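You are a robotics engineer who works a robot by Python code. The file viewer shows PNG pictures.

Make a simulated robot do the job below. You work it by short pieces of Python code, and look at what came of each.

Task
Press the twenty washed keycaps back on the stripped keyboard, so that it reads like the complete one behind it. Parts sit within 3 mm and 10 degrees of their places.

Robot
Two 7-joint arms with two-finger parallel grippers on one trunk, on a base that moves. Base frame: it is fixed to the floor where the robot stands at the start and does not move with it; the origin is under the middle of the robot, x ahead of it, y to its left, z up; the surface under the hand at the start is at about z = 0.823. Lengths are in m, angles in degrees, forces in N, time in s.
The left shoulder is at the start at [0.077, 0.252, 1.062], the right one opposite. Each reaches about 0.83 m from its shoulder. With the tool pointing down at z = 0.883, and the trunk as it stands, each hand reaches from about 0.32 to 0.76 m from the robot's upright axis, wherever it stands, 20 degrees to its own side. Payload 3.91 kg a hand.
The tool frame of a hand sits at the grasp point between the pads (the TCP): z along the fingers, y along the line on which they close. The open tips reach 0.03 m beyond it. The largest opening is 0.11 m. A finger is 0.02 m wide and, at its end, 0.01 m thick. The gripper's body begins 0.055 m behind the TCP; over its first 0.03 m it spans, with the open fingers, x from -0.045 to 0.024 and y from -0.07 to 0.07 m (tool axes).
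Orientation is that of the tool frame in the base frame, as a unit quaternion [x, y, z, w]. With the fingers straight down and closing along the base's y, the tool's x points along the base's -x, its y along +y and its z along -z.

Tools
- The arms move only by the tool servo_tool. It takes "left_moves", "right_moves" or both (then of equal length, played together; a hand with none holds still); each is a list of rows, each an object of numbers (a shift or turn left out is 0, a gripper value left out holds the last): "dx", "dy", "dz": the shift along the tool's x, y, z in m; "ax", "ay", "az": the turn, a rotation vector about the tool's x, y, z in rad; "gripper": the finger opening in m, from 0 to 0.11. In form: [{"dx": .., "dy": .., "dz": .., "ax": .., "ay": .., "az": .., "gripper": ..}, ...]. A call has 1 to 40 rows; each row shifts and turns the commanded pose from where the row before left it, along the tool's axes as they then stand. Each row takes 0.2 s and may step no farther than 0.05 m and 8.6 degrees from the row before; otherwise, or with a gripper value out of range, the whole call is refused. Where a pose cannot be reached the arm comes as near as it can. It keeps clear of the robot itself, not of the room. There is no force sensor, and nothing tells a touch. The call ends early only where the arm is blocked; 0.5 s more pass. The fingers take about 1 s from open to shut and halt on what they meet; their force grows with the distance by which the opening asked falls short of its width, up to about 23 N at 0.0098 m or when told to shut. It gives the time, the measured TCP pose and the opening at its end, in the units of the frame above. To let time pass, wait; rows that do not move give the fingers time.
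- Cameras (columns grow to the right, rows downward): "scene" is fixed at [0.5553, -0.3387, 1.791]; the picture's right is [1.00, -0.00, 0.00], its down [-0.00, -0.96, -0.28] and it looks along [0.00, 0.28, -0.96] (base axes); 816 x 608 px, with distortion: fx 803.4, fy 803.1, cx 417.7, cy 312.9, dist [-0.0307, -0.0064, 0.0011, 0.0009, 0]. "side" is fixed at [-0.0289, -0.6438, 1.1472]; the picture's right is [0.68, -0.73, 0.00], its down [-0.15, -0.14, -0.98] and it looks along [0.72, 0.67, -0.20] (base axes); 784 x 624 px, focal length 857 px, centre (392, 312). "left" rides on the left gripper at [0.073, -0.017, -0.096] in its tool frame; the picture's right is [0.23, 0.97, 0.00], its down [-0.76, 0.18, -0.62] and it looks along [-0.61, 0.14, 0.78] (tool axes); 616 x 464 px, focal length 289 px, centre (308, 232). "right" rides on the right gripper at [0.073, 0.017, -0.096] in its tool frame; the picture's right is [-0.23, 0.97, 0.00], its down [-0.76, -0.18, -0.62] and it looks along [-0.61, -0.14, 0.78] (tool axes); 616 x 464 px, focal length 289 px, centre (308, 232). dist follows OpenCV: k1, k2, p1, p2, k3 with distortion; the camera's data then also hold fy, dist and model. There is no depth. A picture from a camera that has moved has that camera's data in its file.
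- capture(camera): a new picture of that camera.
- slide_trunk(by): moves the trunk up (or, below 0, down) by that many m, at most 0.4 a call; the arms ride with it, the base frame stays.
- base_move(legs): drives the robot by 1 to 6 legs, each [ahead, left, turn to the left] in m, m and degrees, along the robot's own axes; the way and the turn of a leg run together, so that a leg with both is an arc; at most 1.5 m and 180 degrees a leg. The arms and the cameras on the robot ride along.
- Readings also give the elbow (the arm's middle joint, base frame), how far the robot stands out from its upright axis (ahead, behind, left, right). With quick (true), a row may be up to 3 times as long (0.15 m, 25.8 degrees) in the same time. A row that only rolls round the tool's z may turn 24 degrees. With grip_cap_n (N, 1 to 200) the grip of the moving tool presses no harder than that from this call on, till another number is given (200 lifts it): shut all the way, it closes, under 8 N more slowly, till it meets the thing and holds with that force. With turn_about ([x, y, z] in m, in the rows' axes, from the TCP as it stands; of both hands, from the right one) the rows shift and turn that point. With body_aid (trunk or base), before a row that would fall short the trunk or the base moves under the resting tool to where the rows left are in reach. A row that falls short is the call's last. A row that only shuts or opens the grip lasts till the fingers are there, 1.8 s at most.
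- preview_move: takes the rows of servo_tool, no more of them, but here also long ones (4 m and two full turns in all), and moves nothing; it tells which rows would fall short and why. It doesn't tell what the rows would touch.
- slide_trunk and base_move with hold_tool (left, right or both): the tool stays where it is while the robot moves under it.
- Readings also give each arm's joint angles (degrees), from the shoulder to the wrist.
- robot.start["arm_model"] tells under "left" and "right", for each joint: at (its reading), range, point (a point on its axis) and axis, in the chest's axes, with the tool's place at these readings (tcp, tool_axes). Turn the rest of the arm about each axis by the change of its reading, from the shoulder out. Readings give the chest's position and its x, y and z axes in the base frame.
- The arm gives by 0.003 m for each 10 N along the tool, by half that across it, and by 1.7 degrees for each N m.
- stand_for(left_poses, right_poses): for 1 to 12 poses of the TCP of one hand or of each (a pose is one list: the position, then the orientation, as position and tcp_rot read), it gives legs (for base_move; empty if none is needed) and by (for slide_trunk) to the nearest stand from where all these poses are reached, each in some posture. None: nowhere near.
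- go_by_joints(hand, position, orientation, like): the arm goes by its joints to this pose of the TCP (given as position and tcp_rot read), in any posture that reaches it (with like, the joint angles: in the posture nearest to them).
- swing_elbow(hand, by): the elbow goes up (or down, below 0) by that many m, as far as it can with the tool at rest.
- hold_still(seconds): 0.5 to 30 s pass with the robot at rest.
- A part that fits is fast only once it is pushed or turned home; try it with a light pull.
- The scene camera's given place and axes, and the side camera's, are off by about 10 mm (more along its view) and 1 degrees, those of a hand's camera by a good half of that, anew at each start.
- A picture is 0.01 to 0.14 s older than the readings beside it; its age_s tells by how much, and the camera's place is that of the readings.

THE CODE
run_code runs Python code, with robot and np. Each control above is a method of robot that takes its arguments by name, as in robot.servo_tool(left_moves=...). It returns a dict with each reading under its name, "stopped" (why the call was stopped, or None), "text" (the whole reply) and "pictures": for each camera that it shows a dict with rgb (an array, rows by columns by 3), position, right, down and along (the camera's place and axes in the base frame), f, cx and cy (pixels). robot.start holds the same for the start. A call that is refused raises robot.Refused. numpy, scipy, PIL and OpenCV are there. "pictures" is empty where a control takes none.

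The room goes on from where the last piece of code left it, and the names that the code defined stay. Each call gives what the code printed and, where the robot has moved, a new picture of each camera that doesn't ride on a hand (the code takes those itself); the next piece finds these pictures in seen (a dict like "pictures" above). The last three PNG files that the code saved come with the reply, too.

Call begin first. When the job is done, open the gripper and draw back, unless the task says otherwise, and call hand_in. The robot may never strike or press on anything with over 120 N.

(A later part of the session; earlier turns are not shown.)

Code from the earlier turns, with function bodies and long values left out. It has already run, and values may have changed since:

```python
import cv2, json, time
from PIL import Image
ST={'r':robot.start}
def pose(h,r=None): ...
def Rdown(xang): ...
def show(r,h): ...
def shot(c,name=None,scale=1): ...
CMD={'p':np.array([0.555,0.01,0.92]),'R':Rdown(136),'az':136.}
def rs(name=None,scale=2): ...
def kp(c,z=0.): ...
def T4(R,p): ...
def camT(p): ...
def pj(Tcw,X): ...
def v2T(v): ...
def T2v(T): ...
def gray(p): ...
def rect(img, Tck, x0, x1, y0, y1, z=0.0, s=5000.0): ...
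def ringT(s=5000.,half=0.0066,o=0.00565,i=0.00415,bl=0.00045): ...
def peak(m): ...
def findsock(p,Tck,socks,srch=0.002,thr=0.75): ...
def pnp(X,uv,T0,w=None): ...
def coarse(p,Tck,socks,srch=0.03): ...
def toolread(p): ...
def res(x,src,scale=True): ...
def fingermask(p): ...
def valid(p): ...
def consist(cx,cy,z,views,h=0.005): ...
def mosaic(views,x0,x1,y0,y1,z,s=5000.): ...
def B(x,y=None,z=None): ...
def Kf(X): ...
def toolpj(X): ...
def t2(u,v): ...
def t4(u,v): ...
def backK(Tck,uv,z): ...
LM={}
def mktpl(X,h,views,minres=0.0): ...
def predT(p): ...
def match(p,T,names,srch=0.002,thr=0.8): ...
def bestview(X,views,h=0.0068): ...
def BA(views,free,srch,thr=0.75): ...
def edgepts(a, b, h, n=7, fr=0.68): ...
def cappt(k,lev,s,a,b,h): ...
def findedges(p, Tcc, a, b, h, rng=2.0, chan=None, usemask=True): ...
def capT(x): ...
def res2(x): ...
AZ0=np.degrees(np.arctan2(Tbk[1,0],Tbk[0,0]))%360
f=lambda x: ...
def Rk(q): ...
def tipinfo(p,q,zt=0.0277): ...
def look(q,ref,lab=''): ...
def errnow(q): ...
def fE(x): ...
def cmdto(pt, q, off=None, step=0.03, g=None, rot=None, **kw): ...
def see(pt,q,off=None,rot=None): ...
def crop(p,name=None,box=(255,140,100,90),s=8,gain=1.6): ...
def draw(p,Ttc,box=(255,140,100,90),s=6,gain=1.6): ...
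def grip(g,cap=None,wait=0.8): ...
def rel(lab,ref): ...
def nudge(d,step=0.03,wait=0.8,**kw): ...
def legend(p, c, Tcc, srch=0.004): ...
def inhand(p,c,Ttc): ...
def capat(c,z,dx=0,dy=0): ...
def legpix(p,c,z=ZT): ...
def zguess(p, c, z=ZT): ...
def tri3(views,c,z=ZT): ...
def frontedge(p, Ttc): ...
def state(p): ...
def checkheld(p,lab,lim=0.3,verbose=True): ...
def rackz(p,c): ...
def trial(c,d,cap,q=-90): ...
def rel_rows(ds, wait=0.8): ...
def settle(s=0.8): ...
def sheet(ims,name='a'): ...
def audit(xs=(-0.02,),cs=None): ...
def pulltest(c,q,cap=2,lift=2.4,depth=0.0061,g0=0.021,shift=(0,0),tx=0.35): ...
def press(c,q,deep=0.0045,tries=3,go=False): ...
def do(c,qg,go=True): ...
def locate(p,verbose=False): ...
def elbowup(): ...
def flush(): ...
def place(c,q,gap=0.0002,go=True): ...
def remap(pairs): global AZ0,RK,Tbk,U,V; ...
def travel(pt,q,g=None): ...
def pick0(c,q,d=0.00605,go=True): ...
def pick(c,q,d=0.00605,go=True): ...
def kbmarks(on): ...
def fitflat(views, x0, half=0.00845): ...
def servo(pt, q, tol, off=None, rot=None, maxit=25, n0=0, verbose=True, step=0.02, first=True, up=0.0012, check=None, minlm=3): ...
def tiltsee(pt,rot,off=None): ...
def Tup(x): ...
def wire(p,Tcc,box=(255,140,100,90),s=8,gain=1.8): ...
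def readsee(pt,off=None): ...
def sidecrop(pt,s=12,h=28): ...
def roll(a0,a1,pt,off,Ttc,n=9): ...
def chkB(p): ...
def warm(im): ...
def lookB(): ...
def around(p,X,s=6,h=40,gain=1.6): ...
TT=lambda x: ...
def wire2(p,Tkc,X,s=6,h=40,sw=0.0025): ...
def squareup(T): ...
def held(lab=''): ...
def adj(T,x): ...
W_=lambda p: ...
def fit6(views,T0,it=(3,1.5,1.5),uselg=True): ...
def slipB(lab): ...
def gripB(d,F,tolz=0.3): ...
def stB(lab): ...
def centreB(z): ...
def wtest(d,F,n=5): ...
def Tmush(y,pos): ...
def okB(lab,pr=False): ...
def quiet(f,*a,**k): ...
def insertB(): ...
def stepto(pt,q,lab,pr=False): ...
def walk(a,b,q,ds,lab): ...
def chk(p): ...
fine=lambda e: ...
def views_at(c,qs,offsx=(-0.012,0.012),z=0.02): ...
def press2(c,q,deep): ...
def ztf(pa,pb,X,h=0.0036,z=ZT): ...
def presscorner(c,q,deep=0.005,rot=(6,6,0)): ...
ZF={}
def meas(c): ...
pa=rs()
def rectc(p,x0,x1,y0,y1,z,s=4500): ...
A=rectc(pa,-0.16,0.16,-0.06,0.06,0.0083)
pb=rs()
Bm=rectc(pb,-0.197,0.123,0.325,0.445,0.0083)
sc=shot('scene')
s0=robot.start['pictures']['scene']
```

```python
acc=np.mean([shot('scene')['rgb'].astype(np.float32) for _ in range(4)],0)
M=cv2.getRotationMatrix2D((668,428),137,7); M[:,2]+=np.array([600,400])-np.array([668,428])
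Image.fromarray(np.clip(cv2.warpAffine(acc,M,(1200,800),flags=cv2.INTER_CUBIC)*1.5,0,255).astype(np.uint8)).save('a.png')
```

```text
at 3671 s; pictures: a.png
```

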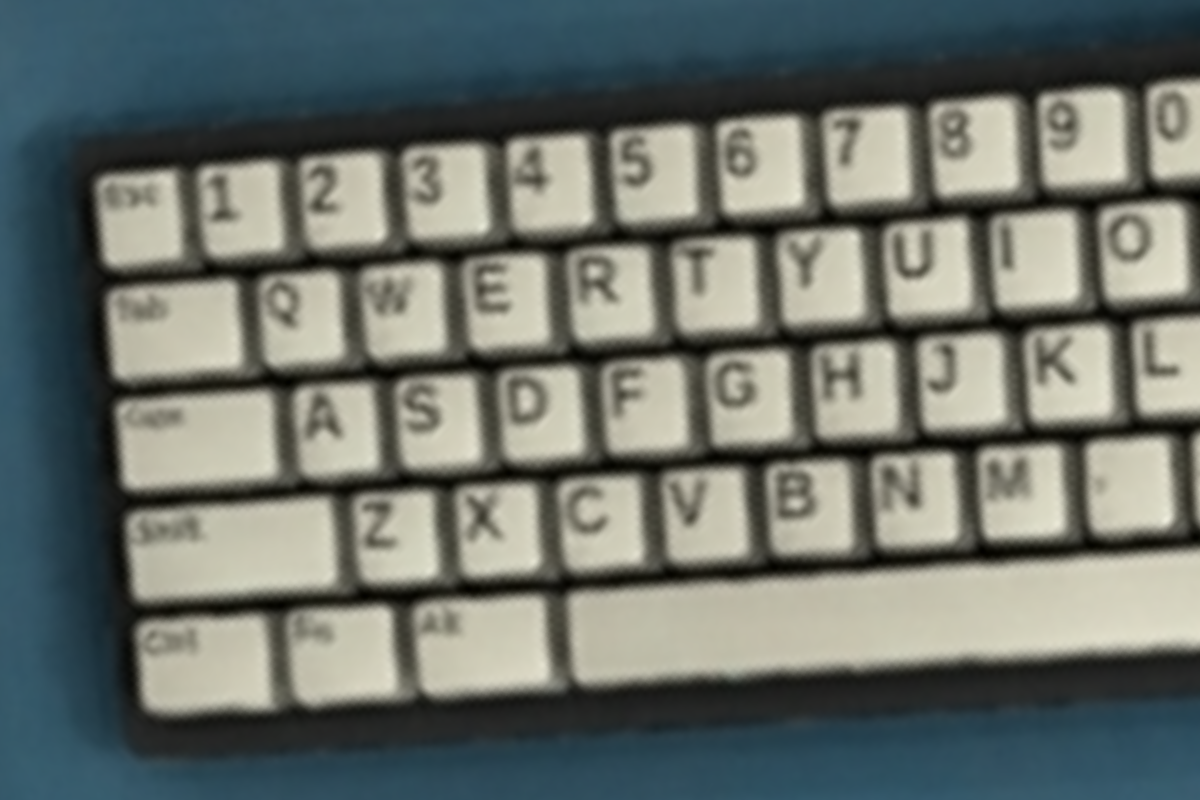

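Request:
hand_in()

```text
Handed in.
```

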